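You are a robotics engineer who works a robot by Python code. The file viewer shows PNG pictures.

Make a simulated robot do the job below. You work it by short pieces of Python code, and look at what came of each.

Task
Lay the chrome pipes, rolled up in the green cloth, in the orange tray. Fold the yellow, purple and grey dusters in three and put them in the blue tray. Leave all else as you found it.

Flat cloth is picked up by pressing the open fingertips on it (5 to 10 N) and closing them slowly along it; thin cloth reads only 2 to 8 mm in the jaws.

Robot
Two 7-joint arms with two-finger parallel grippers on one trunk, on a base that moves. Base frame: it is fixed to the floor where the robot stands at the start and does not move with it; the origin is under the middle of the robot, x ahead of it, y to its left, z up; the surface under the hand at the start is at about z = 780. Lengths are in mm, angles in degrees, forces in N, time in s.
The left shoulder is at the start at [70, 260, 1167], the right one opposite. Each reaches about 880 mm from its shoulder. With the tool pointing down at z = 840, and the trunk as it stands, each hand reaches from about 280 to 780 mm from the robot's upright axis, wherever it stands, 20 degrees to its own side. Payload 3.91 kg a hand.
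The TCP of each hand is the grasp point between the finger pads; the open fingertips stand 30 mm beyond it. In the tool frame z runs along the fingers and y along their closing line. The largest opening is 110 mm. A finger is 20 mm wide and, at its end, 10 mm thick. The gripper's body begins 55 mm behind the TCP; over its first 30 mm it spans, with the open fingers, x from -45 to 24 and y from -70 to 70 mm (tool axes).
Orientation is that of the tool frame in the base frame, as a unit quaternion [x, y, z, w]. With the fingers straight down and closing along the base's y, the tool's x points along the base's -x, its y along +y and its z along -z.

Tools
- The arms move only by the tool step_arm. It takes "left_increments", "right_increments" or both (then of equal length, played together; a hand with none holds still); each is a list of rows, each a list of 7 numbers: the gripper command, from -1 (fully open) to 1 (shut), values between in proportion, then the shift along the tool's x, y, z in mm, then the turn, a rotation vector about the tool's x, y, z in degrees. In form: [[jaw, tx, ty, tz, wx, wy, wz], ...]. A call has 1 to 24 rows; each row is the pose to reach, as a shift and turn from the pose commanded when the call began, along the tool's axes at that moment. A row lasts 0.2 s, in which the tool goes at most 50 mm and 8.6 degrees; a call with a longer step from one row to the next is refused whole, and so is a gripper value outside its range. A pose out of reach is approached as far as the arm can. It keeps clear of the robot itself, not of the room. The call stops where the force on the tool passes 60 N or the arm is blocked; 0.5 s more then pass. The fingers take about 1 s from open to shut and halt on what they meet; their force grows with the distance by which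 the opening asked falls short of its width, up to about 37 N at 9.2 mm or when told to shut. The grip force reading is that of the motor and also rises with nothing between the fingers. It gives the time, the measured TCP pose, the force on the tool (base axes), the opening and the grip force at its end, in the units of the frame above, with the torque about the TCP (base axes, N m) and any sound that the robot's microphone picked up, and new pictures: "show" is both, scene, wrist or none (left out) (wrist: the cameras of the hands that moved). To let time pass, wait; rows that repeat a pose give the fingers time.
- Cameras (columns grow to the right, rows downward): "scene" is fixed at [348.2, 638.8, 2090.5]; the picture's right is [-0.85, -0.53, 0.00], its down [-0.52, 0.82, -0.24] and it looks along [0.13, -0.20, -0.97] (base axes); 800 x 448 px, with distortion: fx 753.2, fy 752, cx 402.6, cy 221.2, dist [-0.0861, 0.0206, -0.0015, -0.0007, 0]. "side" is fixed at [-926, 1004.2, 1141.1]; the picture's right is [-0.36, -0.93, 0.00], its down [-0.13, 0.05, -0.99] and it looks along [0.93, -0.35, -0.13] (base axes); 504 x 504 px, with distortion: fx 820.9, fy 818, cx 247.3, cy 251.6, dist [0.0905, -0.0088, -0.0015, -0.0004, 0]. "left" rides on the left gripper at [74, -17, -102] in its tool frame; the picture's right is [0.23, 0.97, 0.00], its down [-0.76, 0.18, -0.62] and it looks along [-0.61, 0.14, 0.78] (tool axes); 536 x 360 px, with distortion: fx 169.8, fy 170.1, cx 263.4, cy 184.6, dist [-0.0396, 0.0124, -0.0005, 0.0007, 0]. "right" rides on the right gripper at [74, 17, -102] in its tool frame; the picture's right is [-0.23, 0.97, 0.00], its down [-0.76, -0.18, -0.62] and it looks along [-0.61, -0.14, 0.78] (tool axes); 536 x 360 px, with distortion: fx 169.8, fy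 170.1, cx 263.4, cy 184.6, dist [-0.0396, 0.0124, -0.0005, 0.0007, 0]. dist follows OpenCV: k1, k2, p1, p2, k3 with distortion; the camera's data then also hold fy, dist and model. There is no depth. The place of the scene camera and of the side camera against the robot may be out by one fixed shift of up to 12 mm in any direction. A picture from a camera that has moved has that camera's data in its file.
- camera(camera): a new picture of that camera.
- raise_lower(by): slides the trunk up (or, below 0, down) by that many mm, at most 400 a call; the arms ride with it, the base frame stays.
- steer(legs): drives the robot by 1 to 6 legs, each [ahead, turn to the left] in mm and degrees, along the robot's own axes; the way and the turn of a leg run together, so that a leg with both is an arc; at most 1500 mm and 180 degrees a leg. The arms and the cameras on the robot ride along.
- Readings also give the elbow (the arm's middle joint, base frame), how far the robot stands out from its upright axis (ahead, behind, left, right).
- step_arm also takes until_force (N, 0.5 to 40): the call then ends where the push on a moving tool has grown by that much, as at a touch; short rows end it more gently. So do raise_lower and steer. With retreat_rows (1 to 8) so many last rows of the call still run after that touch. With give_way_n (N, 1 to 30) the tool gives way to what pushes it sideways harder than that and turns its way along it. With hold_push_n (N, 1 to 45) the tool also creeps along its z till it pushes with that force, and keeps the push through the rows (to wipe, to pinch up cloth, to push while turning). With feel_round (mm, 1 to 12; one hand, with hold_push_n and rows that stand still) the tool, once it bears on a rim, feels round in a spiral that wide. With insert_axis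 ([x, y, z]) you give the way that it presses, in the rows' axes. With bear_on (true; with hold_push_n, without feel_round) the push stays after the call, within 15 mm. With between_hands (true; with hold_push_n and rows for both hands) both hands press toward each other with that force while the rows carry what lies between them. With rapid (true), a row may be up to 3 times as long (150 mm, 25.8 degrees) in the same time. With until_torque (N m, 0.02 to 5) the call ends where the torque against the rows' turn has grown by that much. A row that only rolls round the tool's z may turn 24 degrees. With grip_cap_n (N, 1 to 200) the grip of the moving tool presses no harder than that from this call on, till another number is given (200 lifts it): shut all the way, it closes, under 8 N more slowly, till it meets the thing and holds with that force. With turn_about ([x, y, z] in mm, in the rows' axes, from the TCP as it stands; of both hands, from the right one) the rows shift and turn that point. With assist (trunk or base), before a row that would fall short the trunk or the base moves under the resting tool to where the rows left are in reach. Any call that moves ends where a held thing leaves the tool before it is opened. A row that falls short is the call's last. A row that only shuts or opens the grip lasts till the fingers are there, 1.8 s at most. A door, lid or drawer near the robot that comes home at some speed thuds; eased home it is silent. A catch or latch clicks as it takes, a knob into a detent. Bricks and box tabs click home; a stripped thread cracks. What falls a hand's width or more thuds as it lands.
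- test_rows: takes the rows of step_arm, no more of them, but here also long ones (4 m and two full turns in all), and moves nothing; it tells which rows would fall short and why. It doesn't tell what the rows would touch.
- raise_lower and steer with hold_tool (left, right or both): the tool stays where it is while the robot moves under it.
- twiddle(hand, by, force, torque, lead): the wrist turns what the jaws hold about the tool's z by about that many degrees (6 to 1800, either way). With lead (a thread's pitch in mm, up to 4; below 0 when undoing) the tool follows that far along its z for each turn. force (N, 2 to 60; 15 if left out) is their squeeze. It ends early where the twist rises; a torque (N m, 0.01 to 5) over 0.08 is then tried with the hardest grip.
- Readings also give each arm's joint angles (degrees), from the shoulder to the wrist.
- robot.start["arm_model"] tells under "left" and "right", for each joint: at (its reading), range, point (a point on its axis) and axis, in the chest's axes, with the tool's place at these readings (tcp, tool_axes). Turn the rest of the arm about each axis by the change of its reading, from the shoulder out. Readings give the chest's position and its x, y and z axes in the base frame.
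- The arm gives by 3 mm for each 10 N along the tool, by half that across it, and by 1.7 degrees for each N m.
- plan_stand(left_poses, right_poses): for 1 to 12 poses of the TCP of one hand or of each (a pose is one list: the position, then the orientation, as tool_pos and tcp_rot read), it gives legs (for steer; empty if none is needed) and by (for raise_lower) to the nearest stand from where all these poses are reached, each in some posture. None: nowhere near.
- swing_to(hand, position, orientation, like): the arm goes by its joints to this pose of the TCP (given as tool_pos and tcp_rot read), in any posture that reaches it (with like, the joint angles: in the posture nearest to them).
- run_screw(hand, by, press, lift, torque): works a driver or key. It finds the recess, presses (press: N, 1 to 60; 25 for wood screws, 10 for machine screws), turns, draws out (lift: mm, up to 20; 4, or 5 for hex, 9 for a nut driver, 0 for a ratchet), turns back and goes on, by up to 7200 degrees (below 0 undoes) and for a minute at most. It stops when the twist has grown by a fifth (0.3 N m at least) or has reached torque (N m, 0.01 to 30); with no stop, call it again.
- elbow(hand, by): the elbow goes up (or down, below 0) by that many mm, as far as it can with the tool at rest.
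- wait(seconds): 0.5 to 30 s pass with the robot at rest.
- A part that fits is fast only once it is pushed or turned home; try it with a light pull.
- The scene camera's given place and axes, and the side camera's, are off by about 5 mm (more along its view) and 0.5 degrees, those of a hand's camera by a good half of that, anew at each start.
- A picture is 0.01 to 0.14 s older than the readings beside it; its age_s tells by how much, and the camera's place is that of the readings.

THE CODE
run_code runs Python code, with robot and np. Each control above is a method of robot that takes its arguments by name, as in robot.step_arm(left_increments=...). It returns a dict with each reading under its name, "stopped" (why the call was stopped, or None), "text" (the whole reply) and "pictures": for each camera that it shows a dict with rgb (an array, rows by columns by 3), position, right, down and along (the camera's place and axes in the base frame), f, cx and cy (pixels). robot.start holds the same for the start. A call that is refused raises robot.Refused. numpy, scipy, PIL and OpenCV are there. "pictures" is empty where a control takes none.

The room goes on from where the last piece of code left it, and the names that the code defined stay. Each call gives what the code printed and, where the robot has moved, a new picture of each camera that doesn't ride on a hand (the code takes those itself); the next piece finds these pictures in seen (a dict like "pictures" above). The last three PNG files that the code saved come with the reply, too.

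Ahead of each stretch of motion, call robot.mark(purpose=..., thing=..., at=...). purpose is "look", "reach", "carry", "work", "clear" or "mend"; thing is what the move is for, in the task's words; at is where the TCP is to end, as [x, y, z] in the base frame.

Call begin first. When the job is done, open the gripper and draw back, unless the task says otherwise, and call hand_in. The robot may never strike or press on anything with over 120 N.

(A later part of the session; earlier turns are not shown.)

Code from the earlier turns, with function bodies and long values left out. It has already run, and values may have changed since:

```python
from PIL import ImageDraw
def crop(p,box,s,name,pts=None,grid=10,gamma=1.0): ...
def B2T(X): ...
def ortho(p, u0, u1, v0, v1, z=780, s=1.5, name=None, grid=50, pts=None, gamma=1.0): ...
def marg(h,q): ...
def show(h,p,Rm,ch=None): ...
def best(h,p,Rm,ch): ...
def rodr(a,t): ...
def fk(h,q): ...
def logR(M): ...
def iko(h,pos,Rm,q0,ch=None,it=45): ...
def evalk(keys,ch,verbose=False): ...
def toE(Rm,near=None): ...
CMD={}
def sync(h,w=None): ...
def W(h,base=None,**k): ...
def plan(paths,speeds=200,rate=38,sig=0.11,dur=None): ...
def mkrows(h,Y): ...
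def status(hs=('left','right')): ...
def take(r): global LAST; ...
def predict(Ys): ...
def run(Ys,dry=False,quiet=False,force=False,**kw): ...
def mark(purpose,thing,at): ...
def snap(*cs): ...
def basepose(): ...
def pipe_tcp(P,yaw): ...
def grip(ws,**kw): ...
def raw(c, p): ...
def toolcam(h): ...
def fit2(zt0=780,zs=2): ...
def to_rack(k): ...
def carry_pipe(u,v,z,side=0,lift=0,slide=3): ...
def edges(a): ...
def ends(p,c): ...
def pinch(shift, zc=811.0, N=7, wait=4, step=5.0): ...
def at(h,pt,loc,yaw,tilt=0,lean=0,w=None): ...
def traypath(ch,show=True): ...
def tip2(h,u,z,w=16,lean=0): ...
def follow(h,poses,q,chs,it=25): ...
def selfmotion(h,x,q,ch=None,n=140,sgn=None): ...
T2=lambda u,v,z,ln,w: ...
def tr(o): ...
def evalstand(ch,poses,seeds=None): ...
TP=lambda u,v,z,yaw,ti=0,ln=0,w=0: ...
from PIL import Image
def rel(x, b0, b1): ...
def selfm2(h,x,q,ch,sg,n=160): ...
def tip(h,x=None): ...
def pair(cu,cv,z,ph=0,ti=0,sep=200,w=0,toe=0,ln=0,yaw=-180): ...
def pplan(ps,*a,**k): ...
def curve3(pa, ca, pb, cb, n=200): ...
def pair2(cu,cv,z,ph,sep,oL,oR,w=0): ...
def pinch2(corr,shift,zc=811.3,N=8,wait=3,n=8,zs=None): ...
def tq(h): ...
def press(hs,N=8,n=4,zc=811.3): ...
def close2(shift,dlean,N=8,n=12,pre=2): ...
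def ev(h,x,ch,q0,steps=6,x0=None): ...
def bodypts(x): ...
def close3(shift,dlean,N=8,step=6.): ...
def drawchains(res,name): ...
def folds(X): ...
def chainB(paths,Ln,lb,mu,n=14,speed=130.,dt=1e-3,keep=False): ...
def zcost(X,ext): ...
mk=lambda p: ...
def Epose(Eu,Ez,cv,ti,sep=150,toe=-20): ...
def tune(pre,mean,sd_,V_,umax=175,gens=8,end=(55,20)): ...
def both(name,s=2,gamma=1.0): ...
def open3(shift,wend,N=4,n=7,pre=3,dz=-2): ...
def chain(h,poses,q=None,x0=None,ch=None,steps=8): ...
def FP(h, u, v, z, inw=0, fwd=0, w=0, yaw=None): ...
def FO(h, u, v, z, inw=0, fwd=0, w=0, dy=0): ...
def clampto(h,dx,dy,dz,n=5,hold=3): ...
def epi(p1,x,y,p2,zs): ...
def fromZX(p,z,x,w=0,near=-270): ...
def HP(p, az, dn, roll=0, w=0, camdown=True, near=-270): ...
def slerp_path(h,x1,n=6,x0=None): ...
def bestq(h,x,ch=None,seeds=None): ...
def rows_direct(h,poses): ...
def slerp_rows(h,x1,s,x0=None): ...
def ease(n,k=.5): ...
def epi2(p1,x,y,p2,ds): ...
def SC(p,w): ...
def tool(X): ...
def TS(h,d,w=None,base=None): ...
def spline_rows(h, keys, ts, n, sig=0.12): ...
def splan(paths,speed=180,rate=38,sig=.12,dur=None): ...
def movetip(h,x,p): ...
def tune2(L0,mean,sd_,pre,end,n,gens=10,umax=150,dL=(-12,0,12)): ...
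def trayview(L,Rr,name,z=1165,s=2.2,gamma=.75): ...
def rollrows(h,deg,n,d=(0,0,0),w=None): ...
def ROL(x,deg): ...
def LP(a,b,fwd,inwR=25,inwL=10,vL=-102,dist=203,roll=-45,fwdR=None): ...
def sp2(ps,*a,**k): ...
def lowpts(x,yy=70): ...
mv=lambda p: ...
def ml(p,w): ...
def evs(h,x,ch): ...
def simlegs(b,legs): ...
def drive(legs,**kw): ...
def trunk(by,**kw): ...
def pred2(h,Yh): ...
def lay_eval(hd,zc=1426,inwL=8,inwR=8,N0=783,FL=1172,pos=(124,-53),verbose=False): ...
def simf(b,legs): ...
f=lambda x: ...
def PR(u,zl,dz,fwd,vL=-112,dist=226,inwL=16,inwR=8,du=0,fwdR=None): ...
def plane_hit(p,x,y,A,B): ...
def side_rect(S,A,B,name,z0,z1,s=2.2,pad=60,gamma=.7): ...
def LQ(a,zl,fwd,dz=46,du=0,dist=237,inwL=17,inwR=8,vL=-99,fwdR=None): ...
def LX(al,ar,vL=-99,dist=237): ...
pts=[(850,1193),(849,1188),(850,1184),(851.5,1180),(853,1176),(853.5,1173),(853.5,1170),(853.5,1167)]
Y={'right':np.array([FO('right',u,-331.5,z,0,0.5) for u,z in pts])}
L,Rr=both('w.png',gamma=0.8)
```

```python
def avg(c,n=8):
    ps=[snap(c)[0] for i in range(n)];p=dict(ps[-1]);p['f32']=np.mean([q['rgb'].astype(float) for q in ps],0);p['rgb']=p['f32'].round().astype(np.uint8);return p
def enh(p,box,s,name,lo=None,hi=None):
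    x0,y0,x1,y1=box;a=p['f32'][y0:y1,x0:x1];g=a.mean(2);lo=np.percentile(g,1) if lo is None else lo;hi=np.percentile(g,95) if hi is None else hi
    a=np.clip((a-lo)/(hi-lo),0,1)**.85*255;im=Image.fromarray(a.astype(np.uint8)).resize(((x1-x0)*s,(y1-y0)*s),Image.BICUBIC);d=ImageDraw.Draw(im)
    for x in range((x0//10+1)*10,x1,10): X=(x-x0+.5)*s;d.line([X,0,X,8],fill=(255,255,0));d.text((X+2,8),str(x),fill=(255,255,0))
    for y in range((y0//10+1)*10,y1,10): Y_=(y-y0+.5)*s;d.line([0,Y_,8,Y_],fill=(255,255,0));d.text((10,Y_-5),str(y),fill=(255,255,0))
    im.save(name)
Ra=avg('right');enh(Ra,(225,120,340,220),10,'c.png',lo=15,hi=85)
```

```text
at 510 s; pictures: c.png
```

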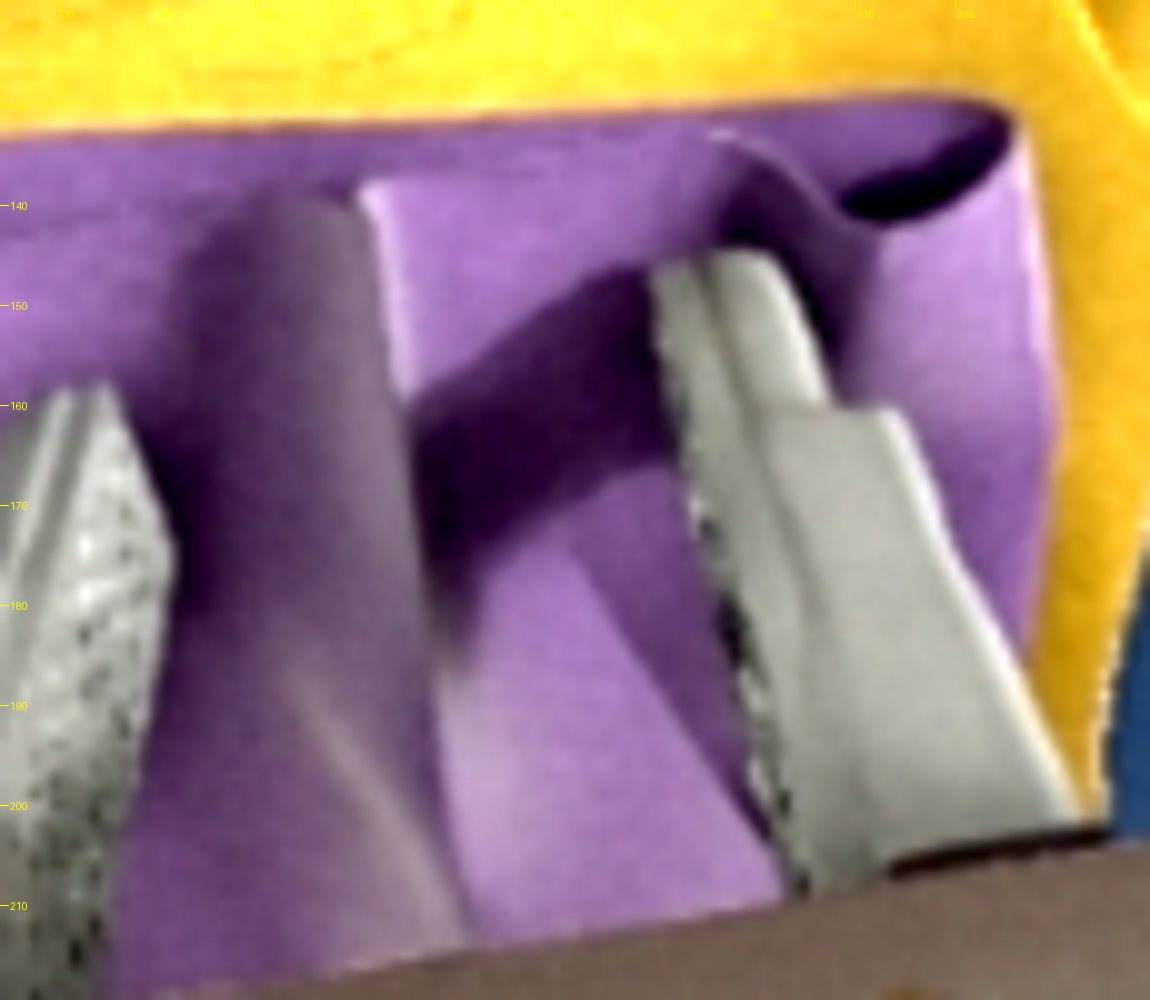

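```python
l0=CMD['left'].copy();r0=CMD['right'].copy()
l1=TS('left',(0,9,0),w=18);l1[2]-=2
l2=W('left',l1,du=-20,dz=3);l3=W('left',l2,du=-8,dv=-12,dz=60)
r1=W('right',dz=6);r2=W('right',dz=30);r3=W('right',dz=62,du=-10,dv=12)
Y=splan({'left':[l1,l1,l2,l3],'right':[r0,r1,r2,r3]},speed=[60,60,60,120],dur=[.4,.3,0,0])
print([lowpts(x) for x in (l1,l2,l3)])
mark('clear','purple duster',l3)
run(Y)
L,Rr=both('w.png',gamma=0.8)
trayview(L,Rr,'t.png',z=1180)
Ra=avg('right');enh(Ra,(180,110,350,225),7,'c.png',lo=15,hi=100)
```

```text
[array([ 707.,  -39., 1244.]), array([ 687.,  -39., 1247.]), array([ 679.,  -51., 1307.])]
left at [ 760.48 -104.93 1285.  ] [-270.02  -10.99  -18.1 ] w 17.7 gf 0.1 F [ 0.63  0.05 -0.4 ] q [113, -9, -110, 67, -60, 15, -103] shelf (101, 'body')
right at [ 817.19 -318.94 1265.4 ] [-269.94   -0.24   -0.62] w 48.1 gf 0.0 F [0.24 0.15 0.3 ] q [112, 17, -127, 54, -77, 34, 38] shelf (102, 'body')
at 512 s; pictures: scene, side, w.png, t.png, c.png
```

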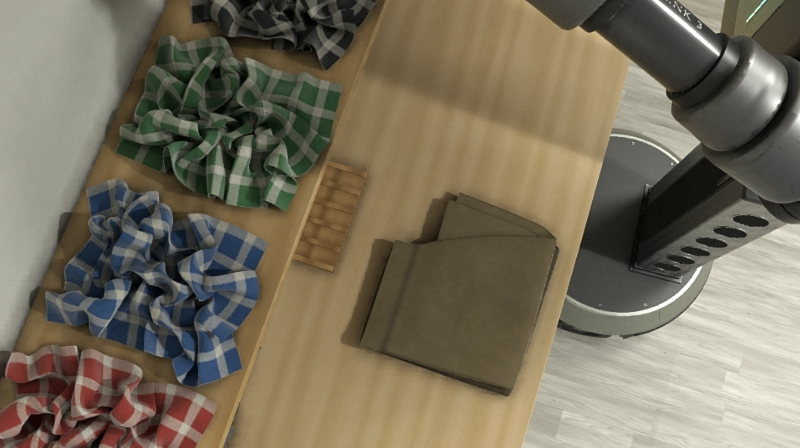

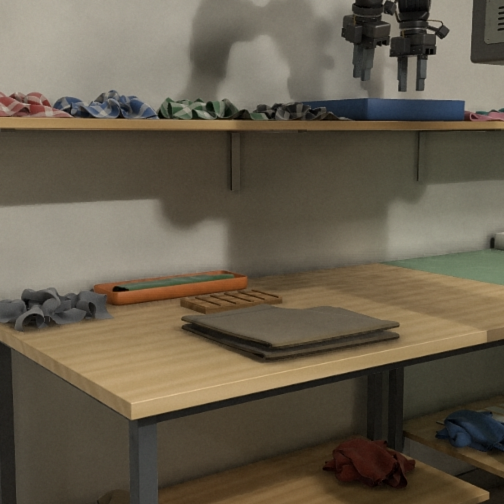

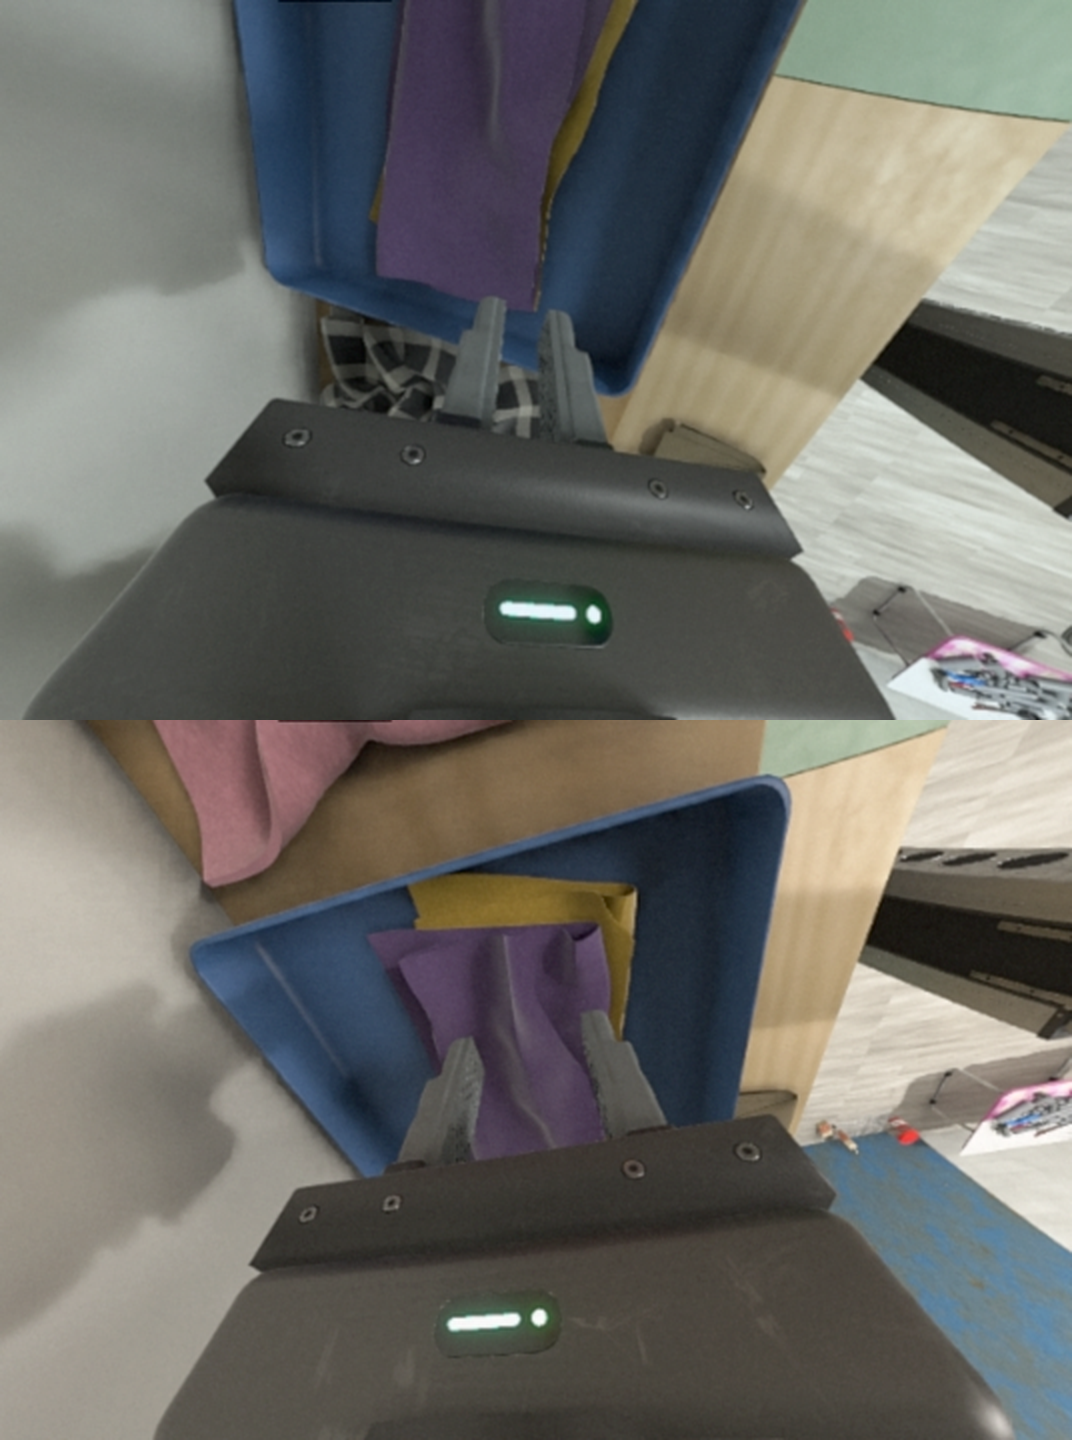

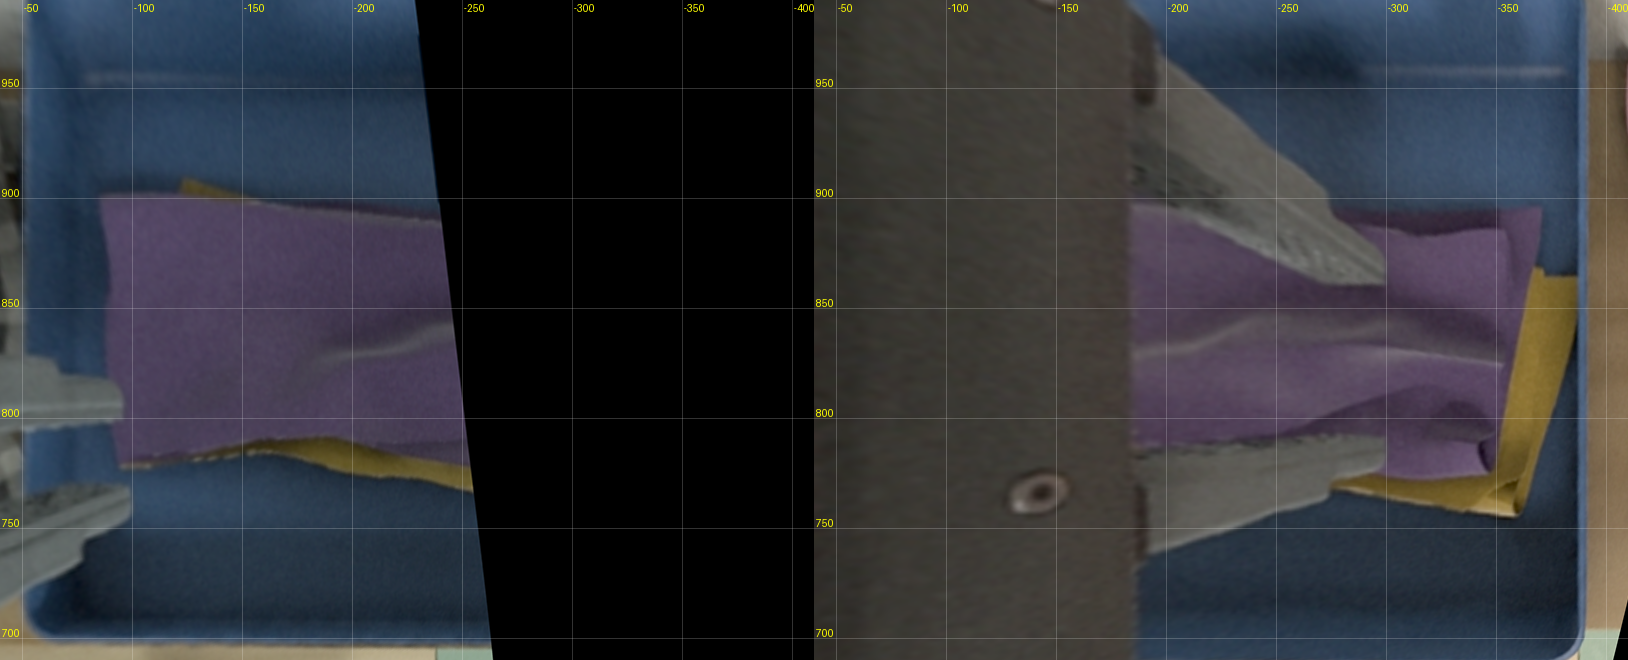

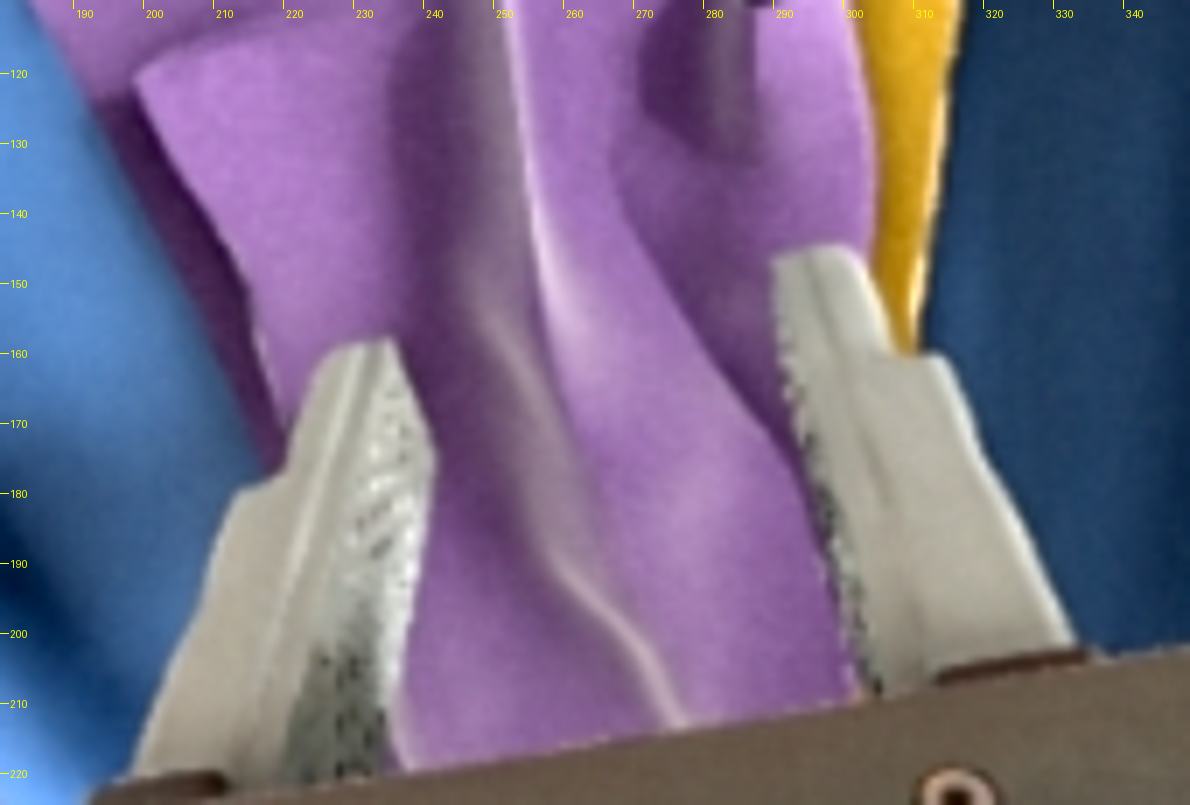

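```python
pts=[FO('right',858,-322,1215,0,6,w=12),FO('right',870,-323,1190,0,6,w=0),FO('right',864,-323,1181.5,0,6,w=0),FO('right',835,-323,1180.5,0,6,w=0),FO('right',806,-323,1182,0,6,w=0),FO('right',795,-322,1200,0,8,w=0),FO('right',780,-315,1250,0,14,w=0)]
chain('right',pts[1:3])
Y=splan({'right':pts},speed=[70,60,40,60,60,70,120],sig=.09)
print(np.array([tip('right',y) for y in Y['right']]).round(1)[:,[0,2]].tolist())
mark('work','purple duster',pts[-1])
run(Y)
L,Rr=both('w.png',gamma=0.8)
trayview(L,Rr,'t.png',z=1178)
```

```text
right [ 870. -323. 1190.] [-270.    0.   -6.] m 14 15 q [105, 13, -132, 41, -68, 35, 35] elb [ 592. -351. 1500.] shelf (52, 'body')
   right [ 864. -323. 1182.] [-270.    0.   -6.] m 15 17 q [105, 15, -130, 45, -67, 32, 37] elb [ 590. -363. 1500.] shelf (43, 'body')
[[822.1, 1233.3], [834.1, 1227.2], [846.9, 1220.6], [857.8, 1213.0], [863.8, 1202.9], [868.0, 1192.7], [866.2, 1185.2], [858.4, 1181.5], [846.9, 1180.9], [835.1, 1180.7], [823.4, 1181.1], [811.8, 1182.1], [802.5, 1188.3], [795.4, 1201.1], [788.7, 1221.0], [782.5, 1241.6], [780.0, 1250.0]]
right at [ 772.77 -314.84 1278.8 ] [-270.02    0.1   -13.92] w 0.0 gf 26.5 F [0.12 0.9  0.5 ] q [116, 33, -115, 89, -73, 10, 59] shelf (102, 'body')
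at 516 s; pictures: scene, side, w.png, t.png
```

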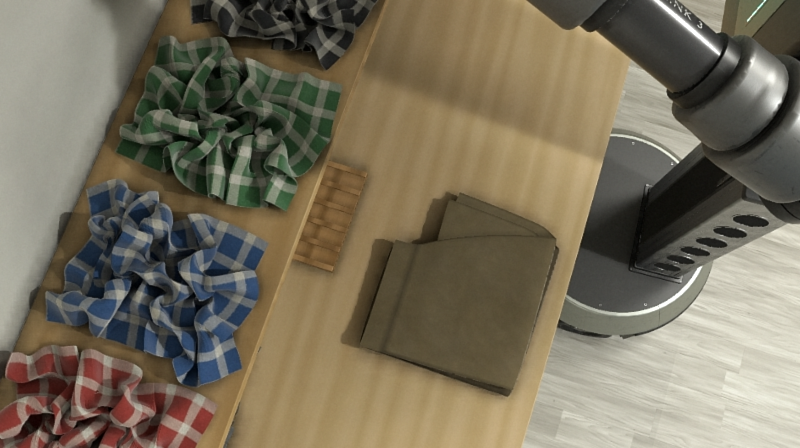

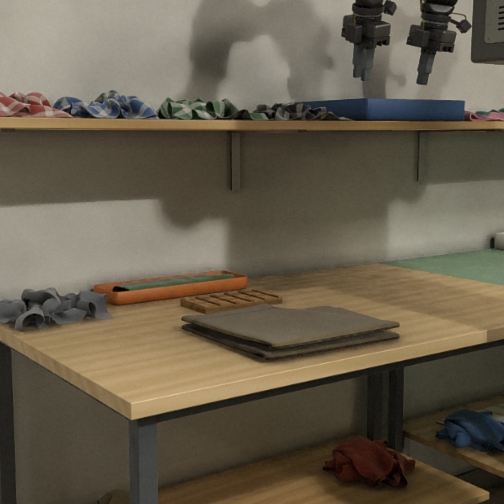

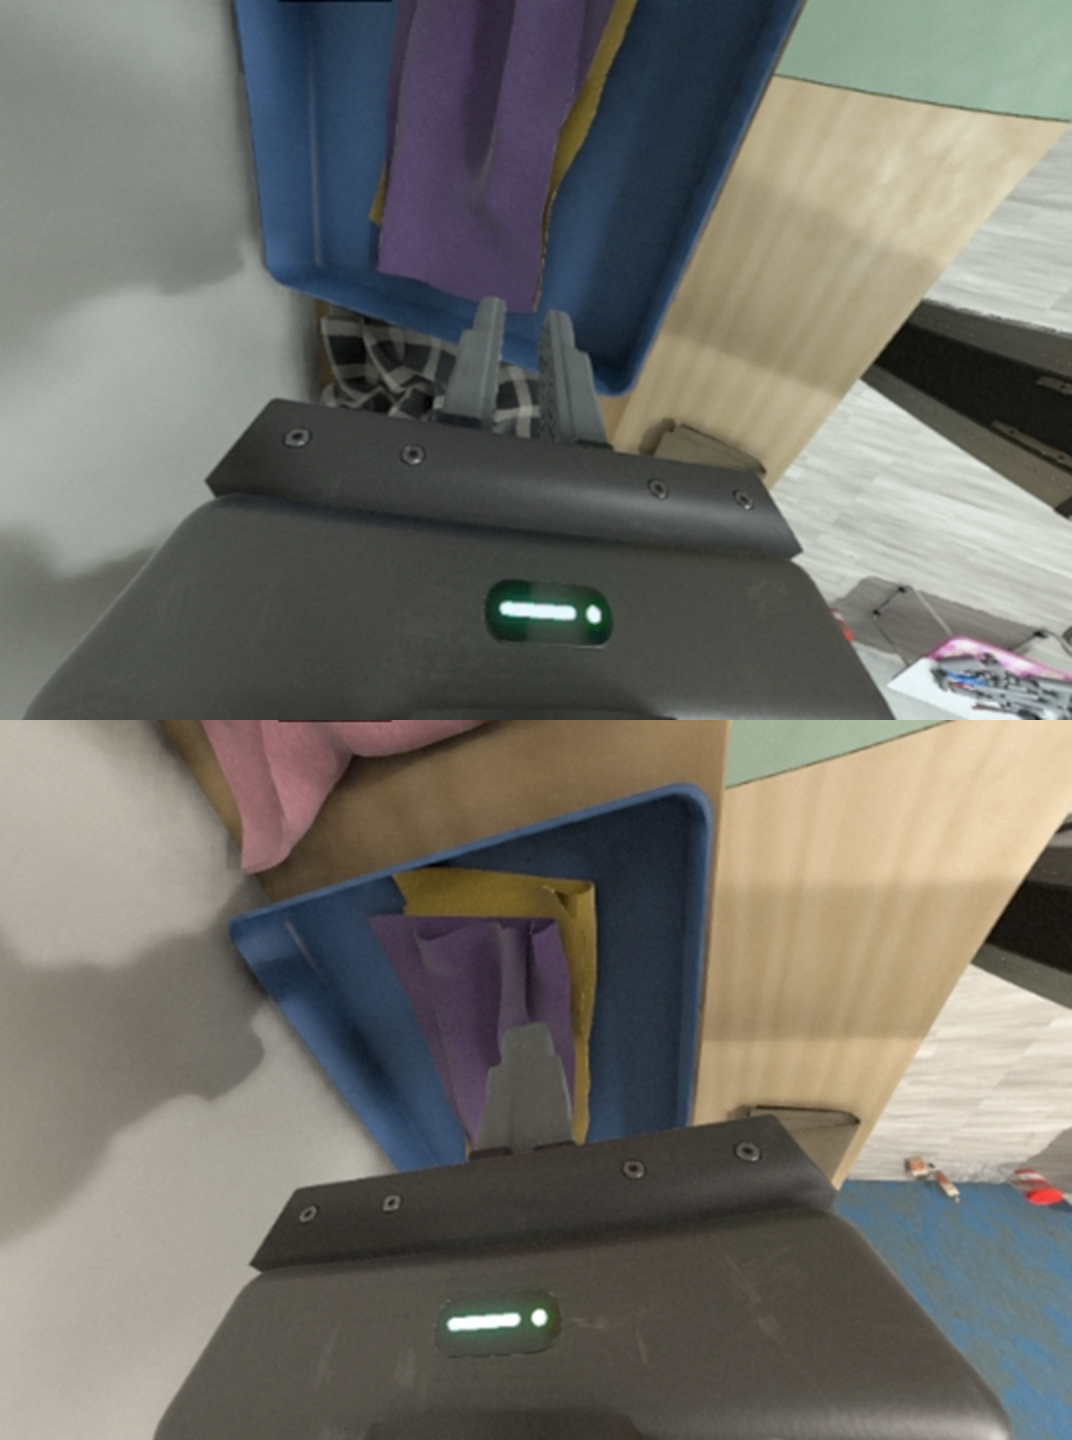

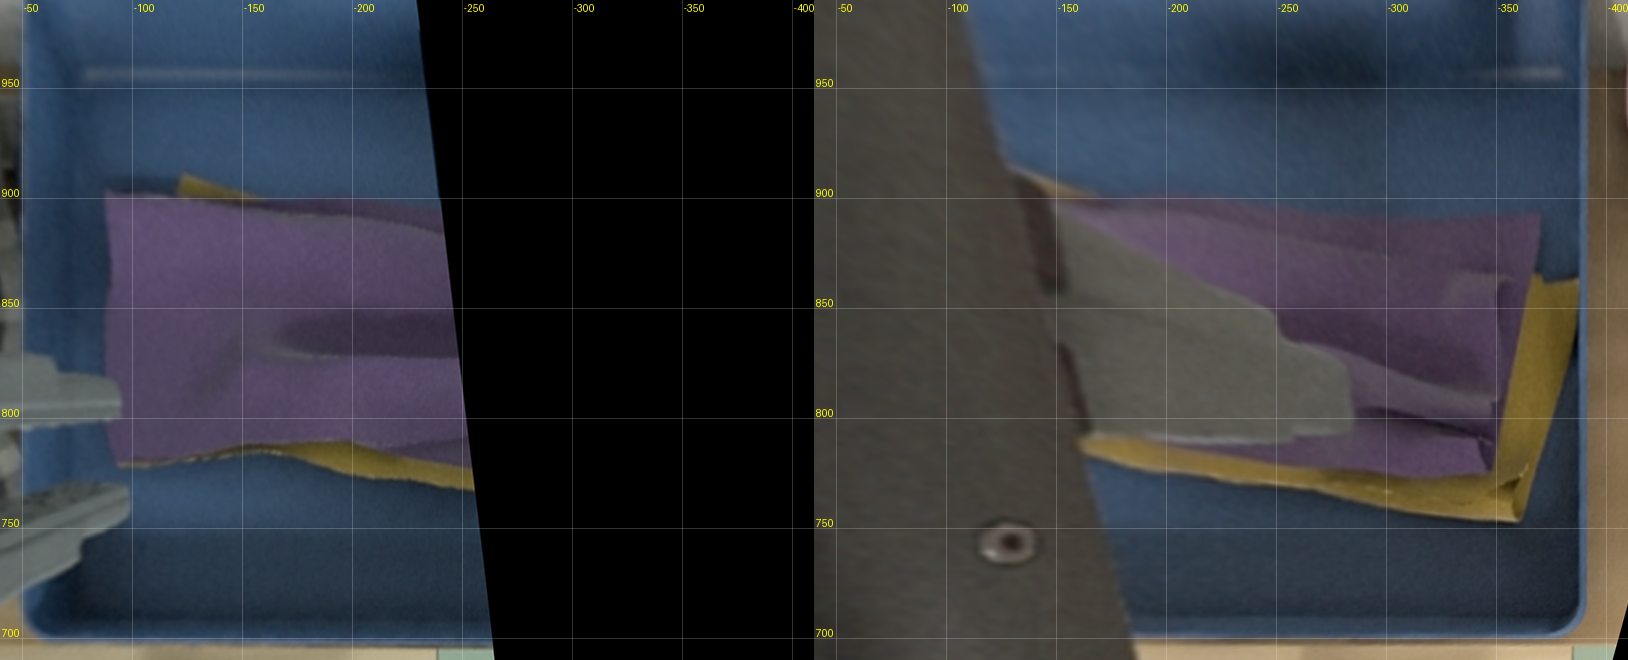

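```python
Ra=avg('right');enh(Ra,(175,70,310,190),9,'c.png',lo=10,hi=100)
La=avg('left');enh(La,(170,0,330,165),7,'c2.png',lo=10,hi=100)
```

```text
at 516 s; pictures: c.png, c2.png
```

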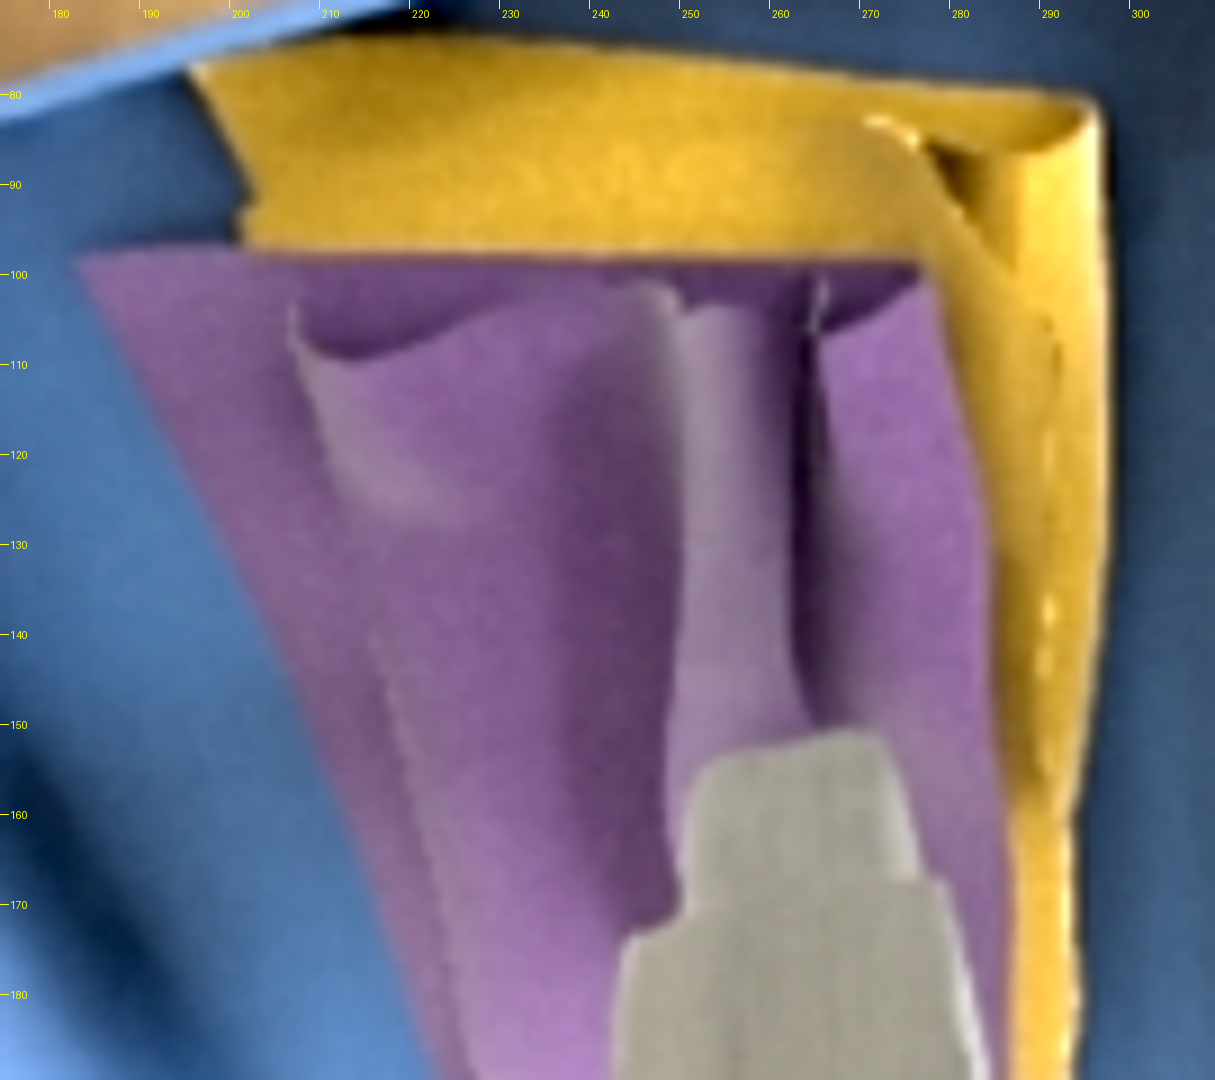

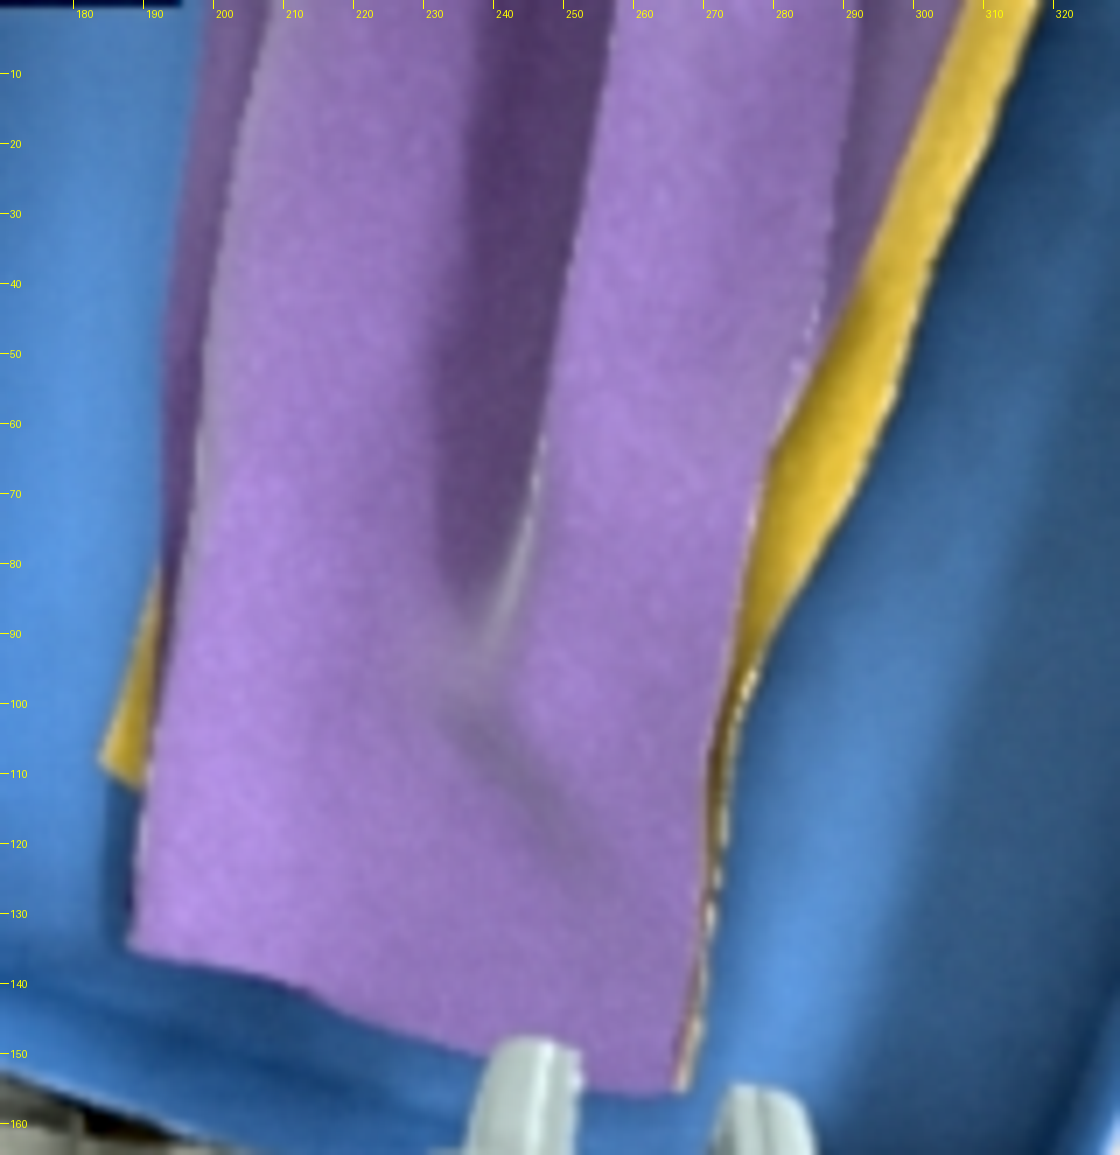

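```python
pts=[FO('right',826,-322,1215,0,8),FO('right',832,-322,1186,0,6),FO('right',838,-322,1179.5,0,6),FO('right',874,-322,1179,0,6)]
Y=splan({'right':pts},speed=[110,70,40,45],sig=.09)
mark('mend','purple duster',pts[-1])
run(Y)
Ra=avg('right',4);enh(Ra,(170,100,380,230),6,'c.png',lo=10,hi=100)
ortho(Ra,740,920,-400,-260,z=1176,s=5,name='o.png',gamma=.7,grid=10)
La=avg('left',4);enh(La,(170,0,330,165),5,'c2.png',lo=10,hi=100)
```

```text
right at [ 870.57 -320.94 1208.2 ] [-270.1     0.34   -6.  ] w 0.0 gf 26.4 F [-0.07  0.12  0.4 ] q [102, 12, -130, 37, -69, 34, 32] shelf (40, 'body')
at 519 s; pictures: scene, side, c.png, o.png, c2.png
```

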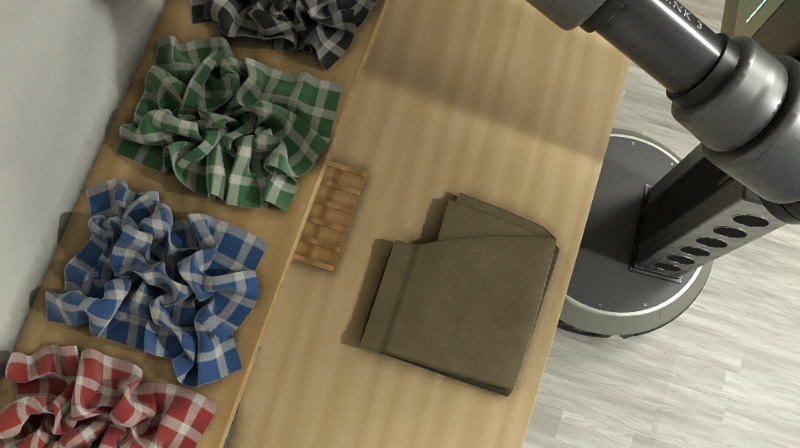

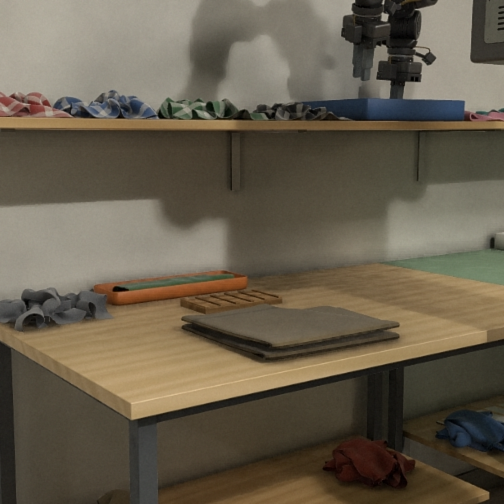

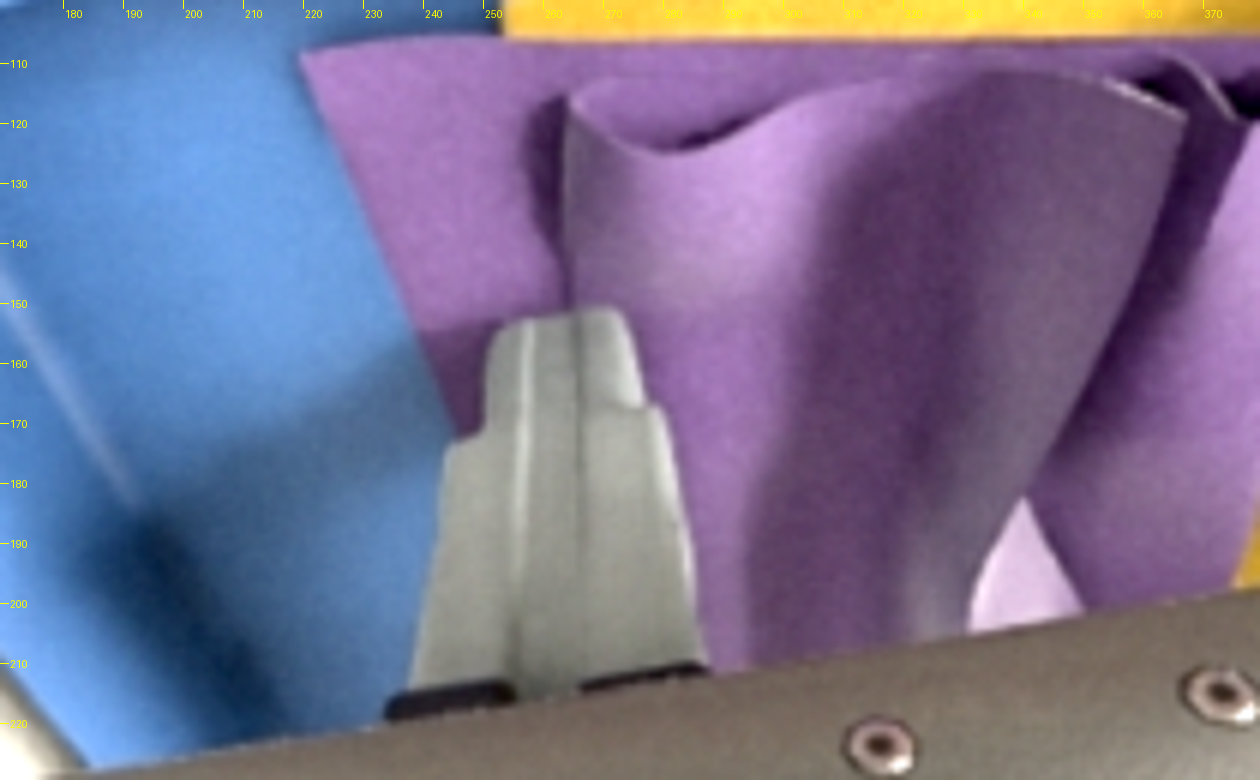

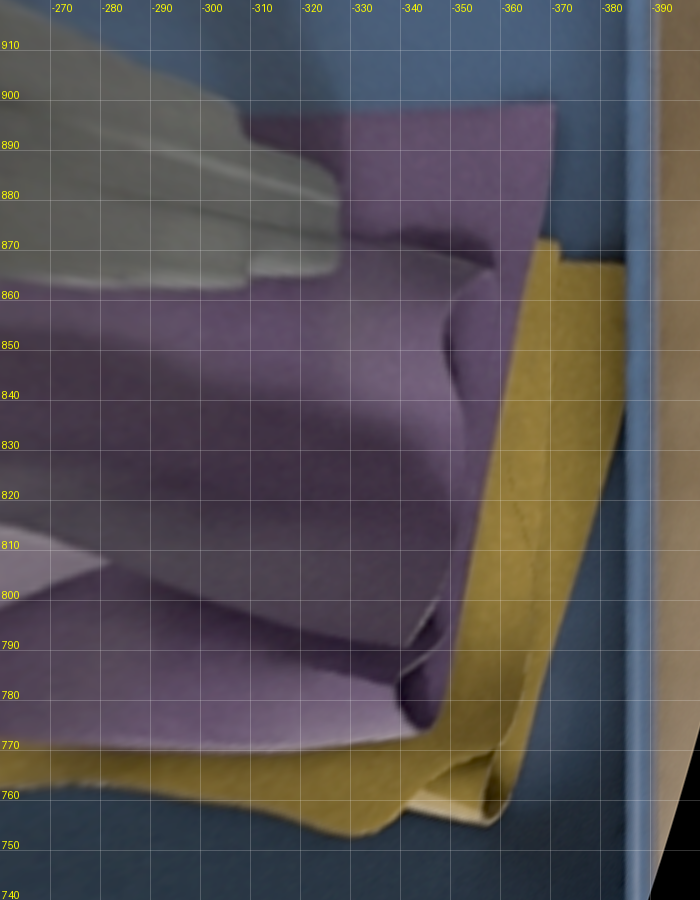

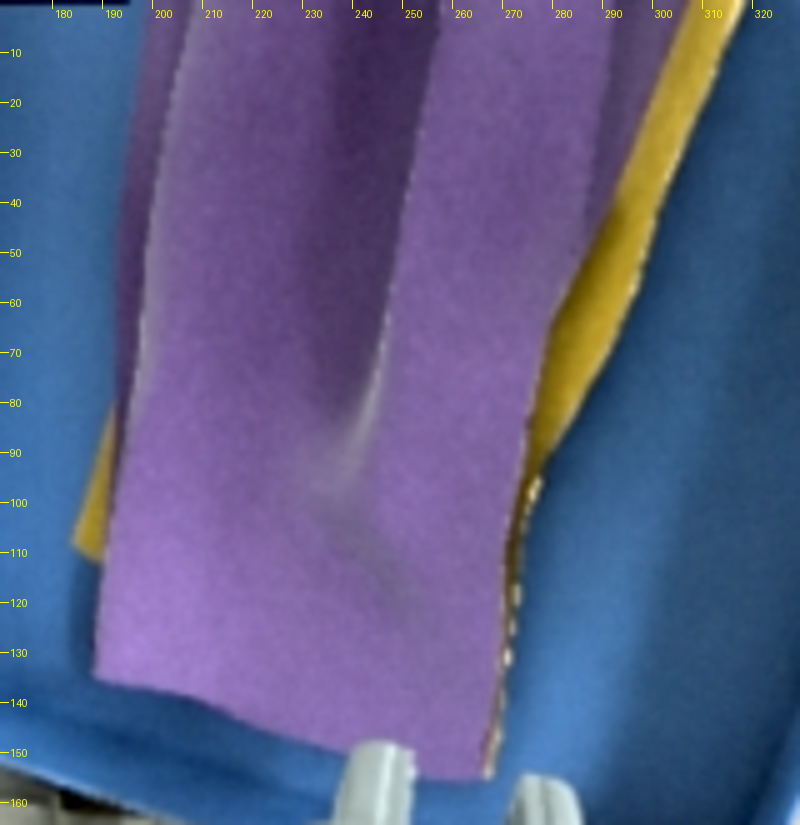

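```python
pts=[FO('right',868,-323,1194,0,5),FO('right',842,-325,1196,0,4),FO('right',833,-326,1183,0,3),FO('right',833,-326,1177.5,0,3)]
Y=splan({'right':pts},speed=[70,90,60,30],sig=.09)
mark('mend','purple duster',FO('right',860,-326,1175,0,3))
run(Y)
f0=tq('right');print(tip('right'),f0)
Y={'right':np.array([W('right',dz=-z) for z in (1,2,3,4,5,6)])}
run(Y,until_force=1.0)
print(tip('right'),tq('right'))
Ra=avg('right',4);enh(Ra,(150,100,360,230),6,'c.png',lo=10,hi=100)
ortho(Ra,740,920,-400,-260,z=1176,s=5,name='o.png',gamma=.7,grid=10)
```

```text
right at [ 831.17 -325.71 1207.2 ] [-270.02    0.31   -2.81] w 0.0 gf 26.6 F [0. 0. 0.] q [104, 19, -122, 53, -74, 26, 37] shelf (42, 'body')
[ 833.  -326.  1177.5] (array([-0.01,  0.01,  0.01]), array([0., 0., 0.]))
STOPPED stopped in row 4 (right hand): the force on the tool changed by as much as was asked; the commanded pose now lies on the row's line, as far along as the tool got
right at [ 831.36 -325.75 1204.9 ] [-270.11    0.4    -2.74] w 0.0 gf 26.3 F [0.32 0.02 0.5 ] q [104, 19, -122, 53, -73, 26, 37] shelf (40, 'body')
[ 832.8  -325.55 1174.94] (array([-0.02,  0.06,  0.01]), array([0.3, 0. , 0.5]))
at 522 s; pictures: scene, side, c.png, o.png
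```

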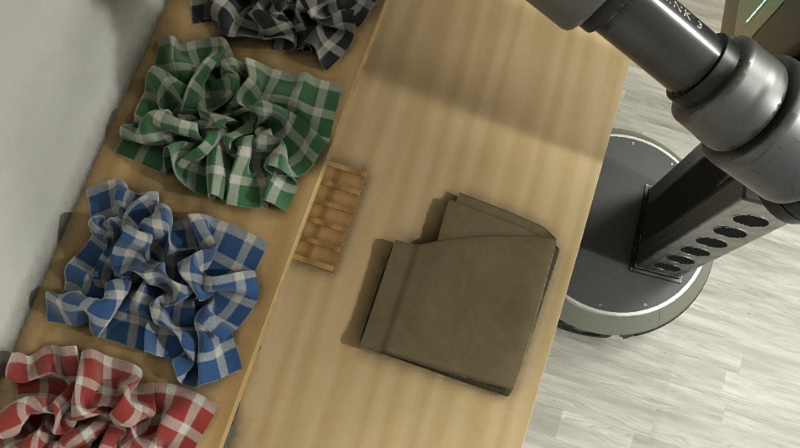

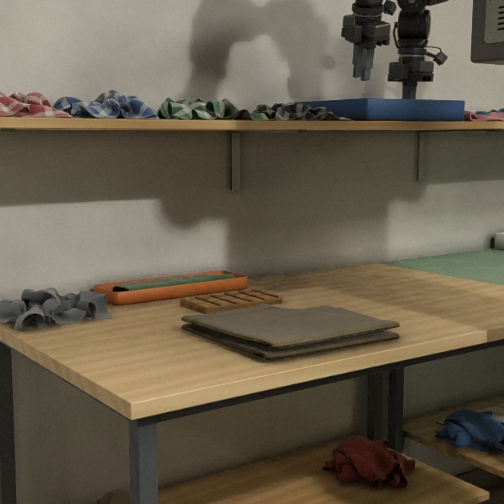

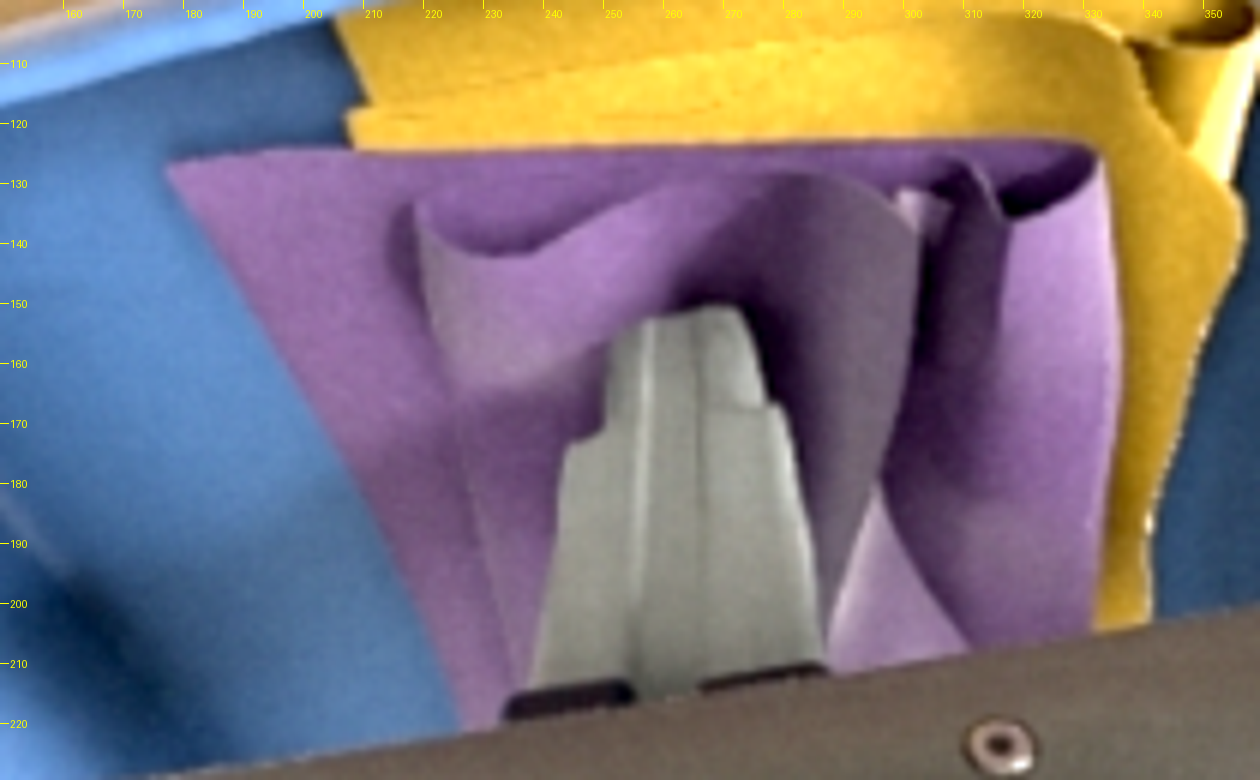

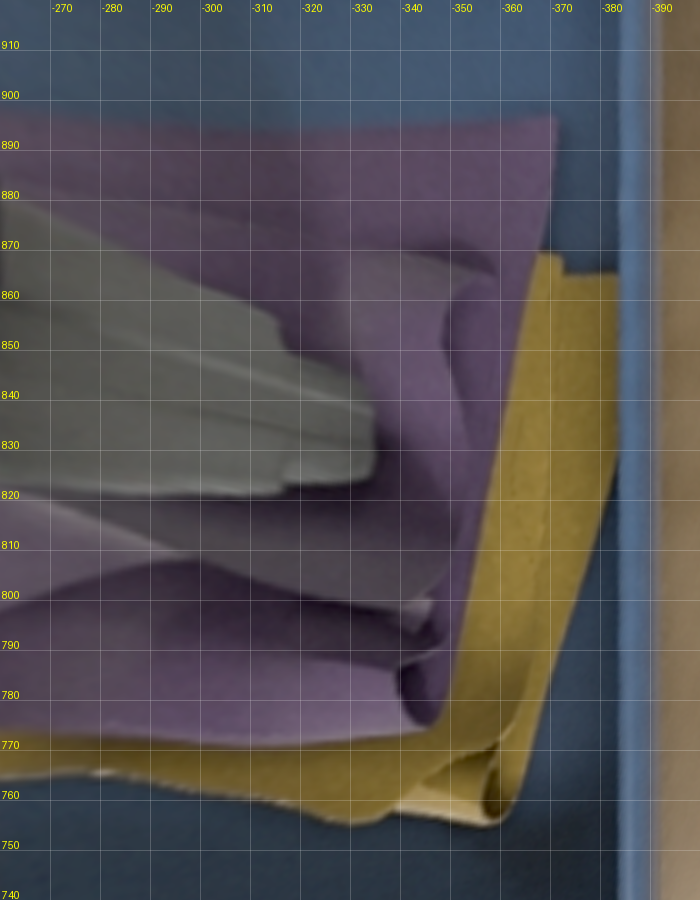

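```python
c=CMD['right'].copy()
Y={'right':np.array([W('right',c,du=d,dz=z) for d,z in ((1,-1.2),(6,-1.6),(12,-1.8),(18,-2),(24,-2),(26,-2))])}
run(Y)
print(tip('right'),tq('right'))
Ra=avg('right',4);enh(Ra,(170,100,380,230),6,'c.png',lo=10,hi=100)
ortho(Ra,740,920,-400,-260,z=1176,s=5,name='o.png',gamma=.7,grid=10)
```

```text
right at [ 856.83 -326.5  1203.1 ] [-270.11    0.4    -2.74] w 0.0 gf 25.8 F [0.34 0.12 0.6 ] q [102, 12, -130, 36, -72, 36, 30] shelf (38, 'body')
[ 858.8  -325.55 1172.94] (array([-0.04,  0.05,  0.01]), array([0.3, 0.1, 0.6]))
at 524 s; pictures: scene, side, c.png, o.png
```

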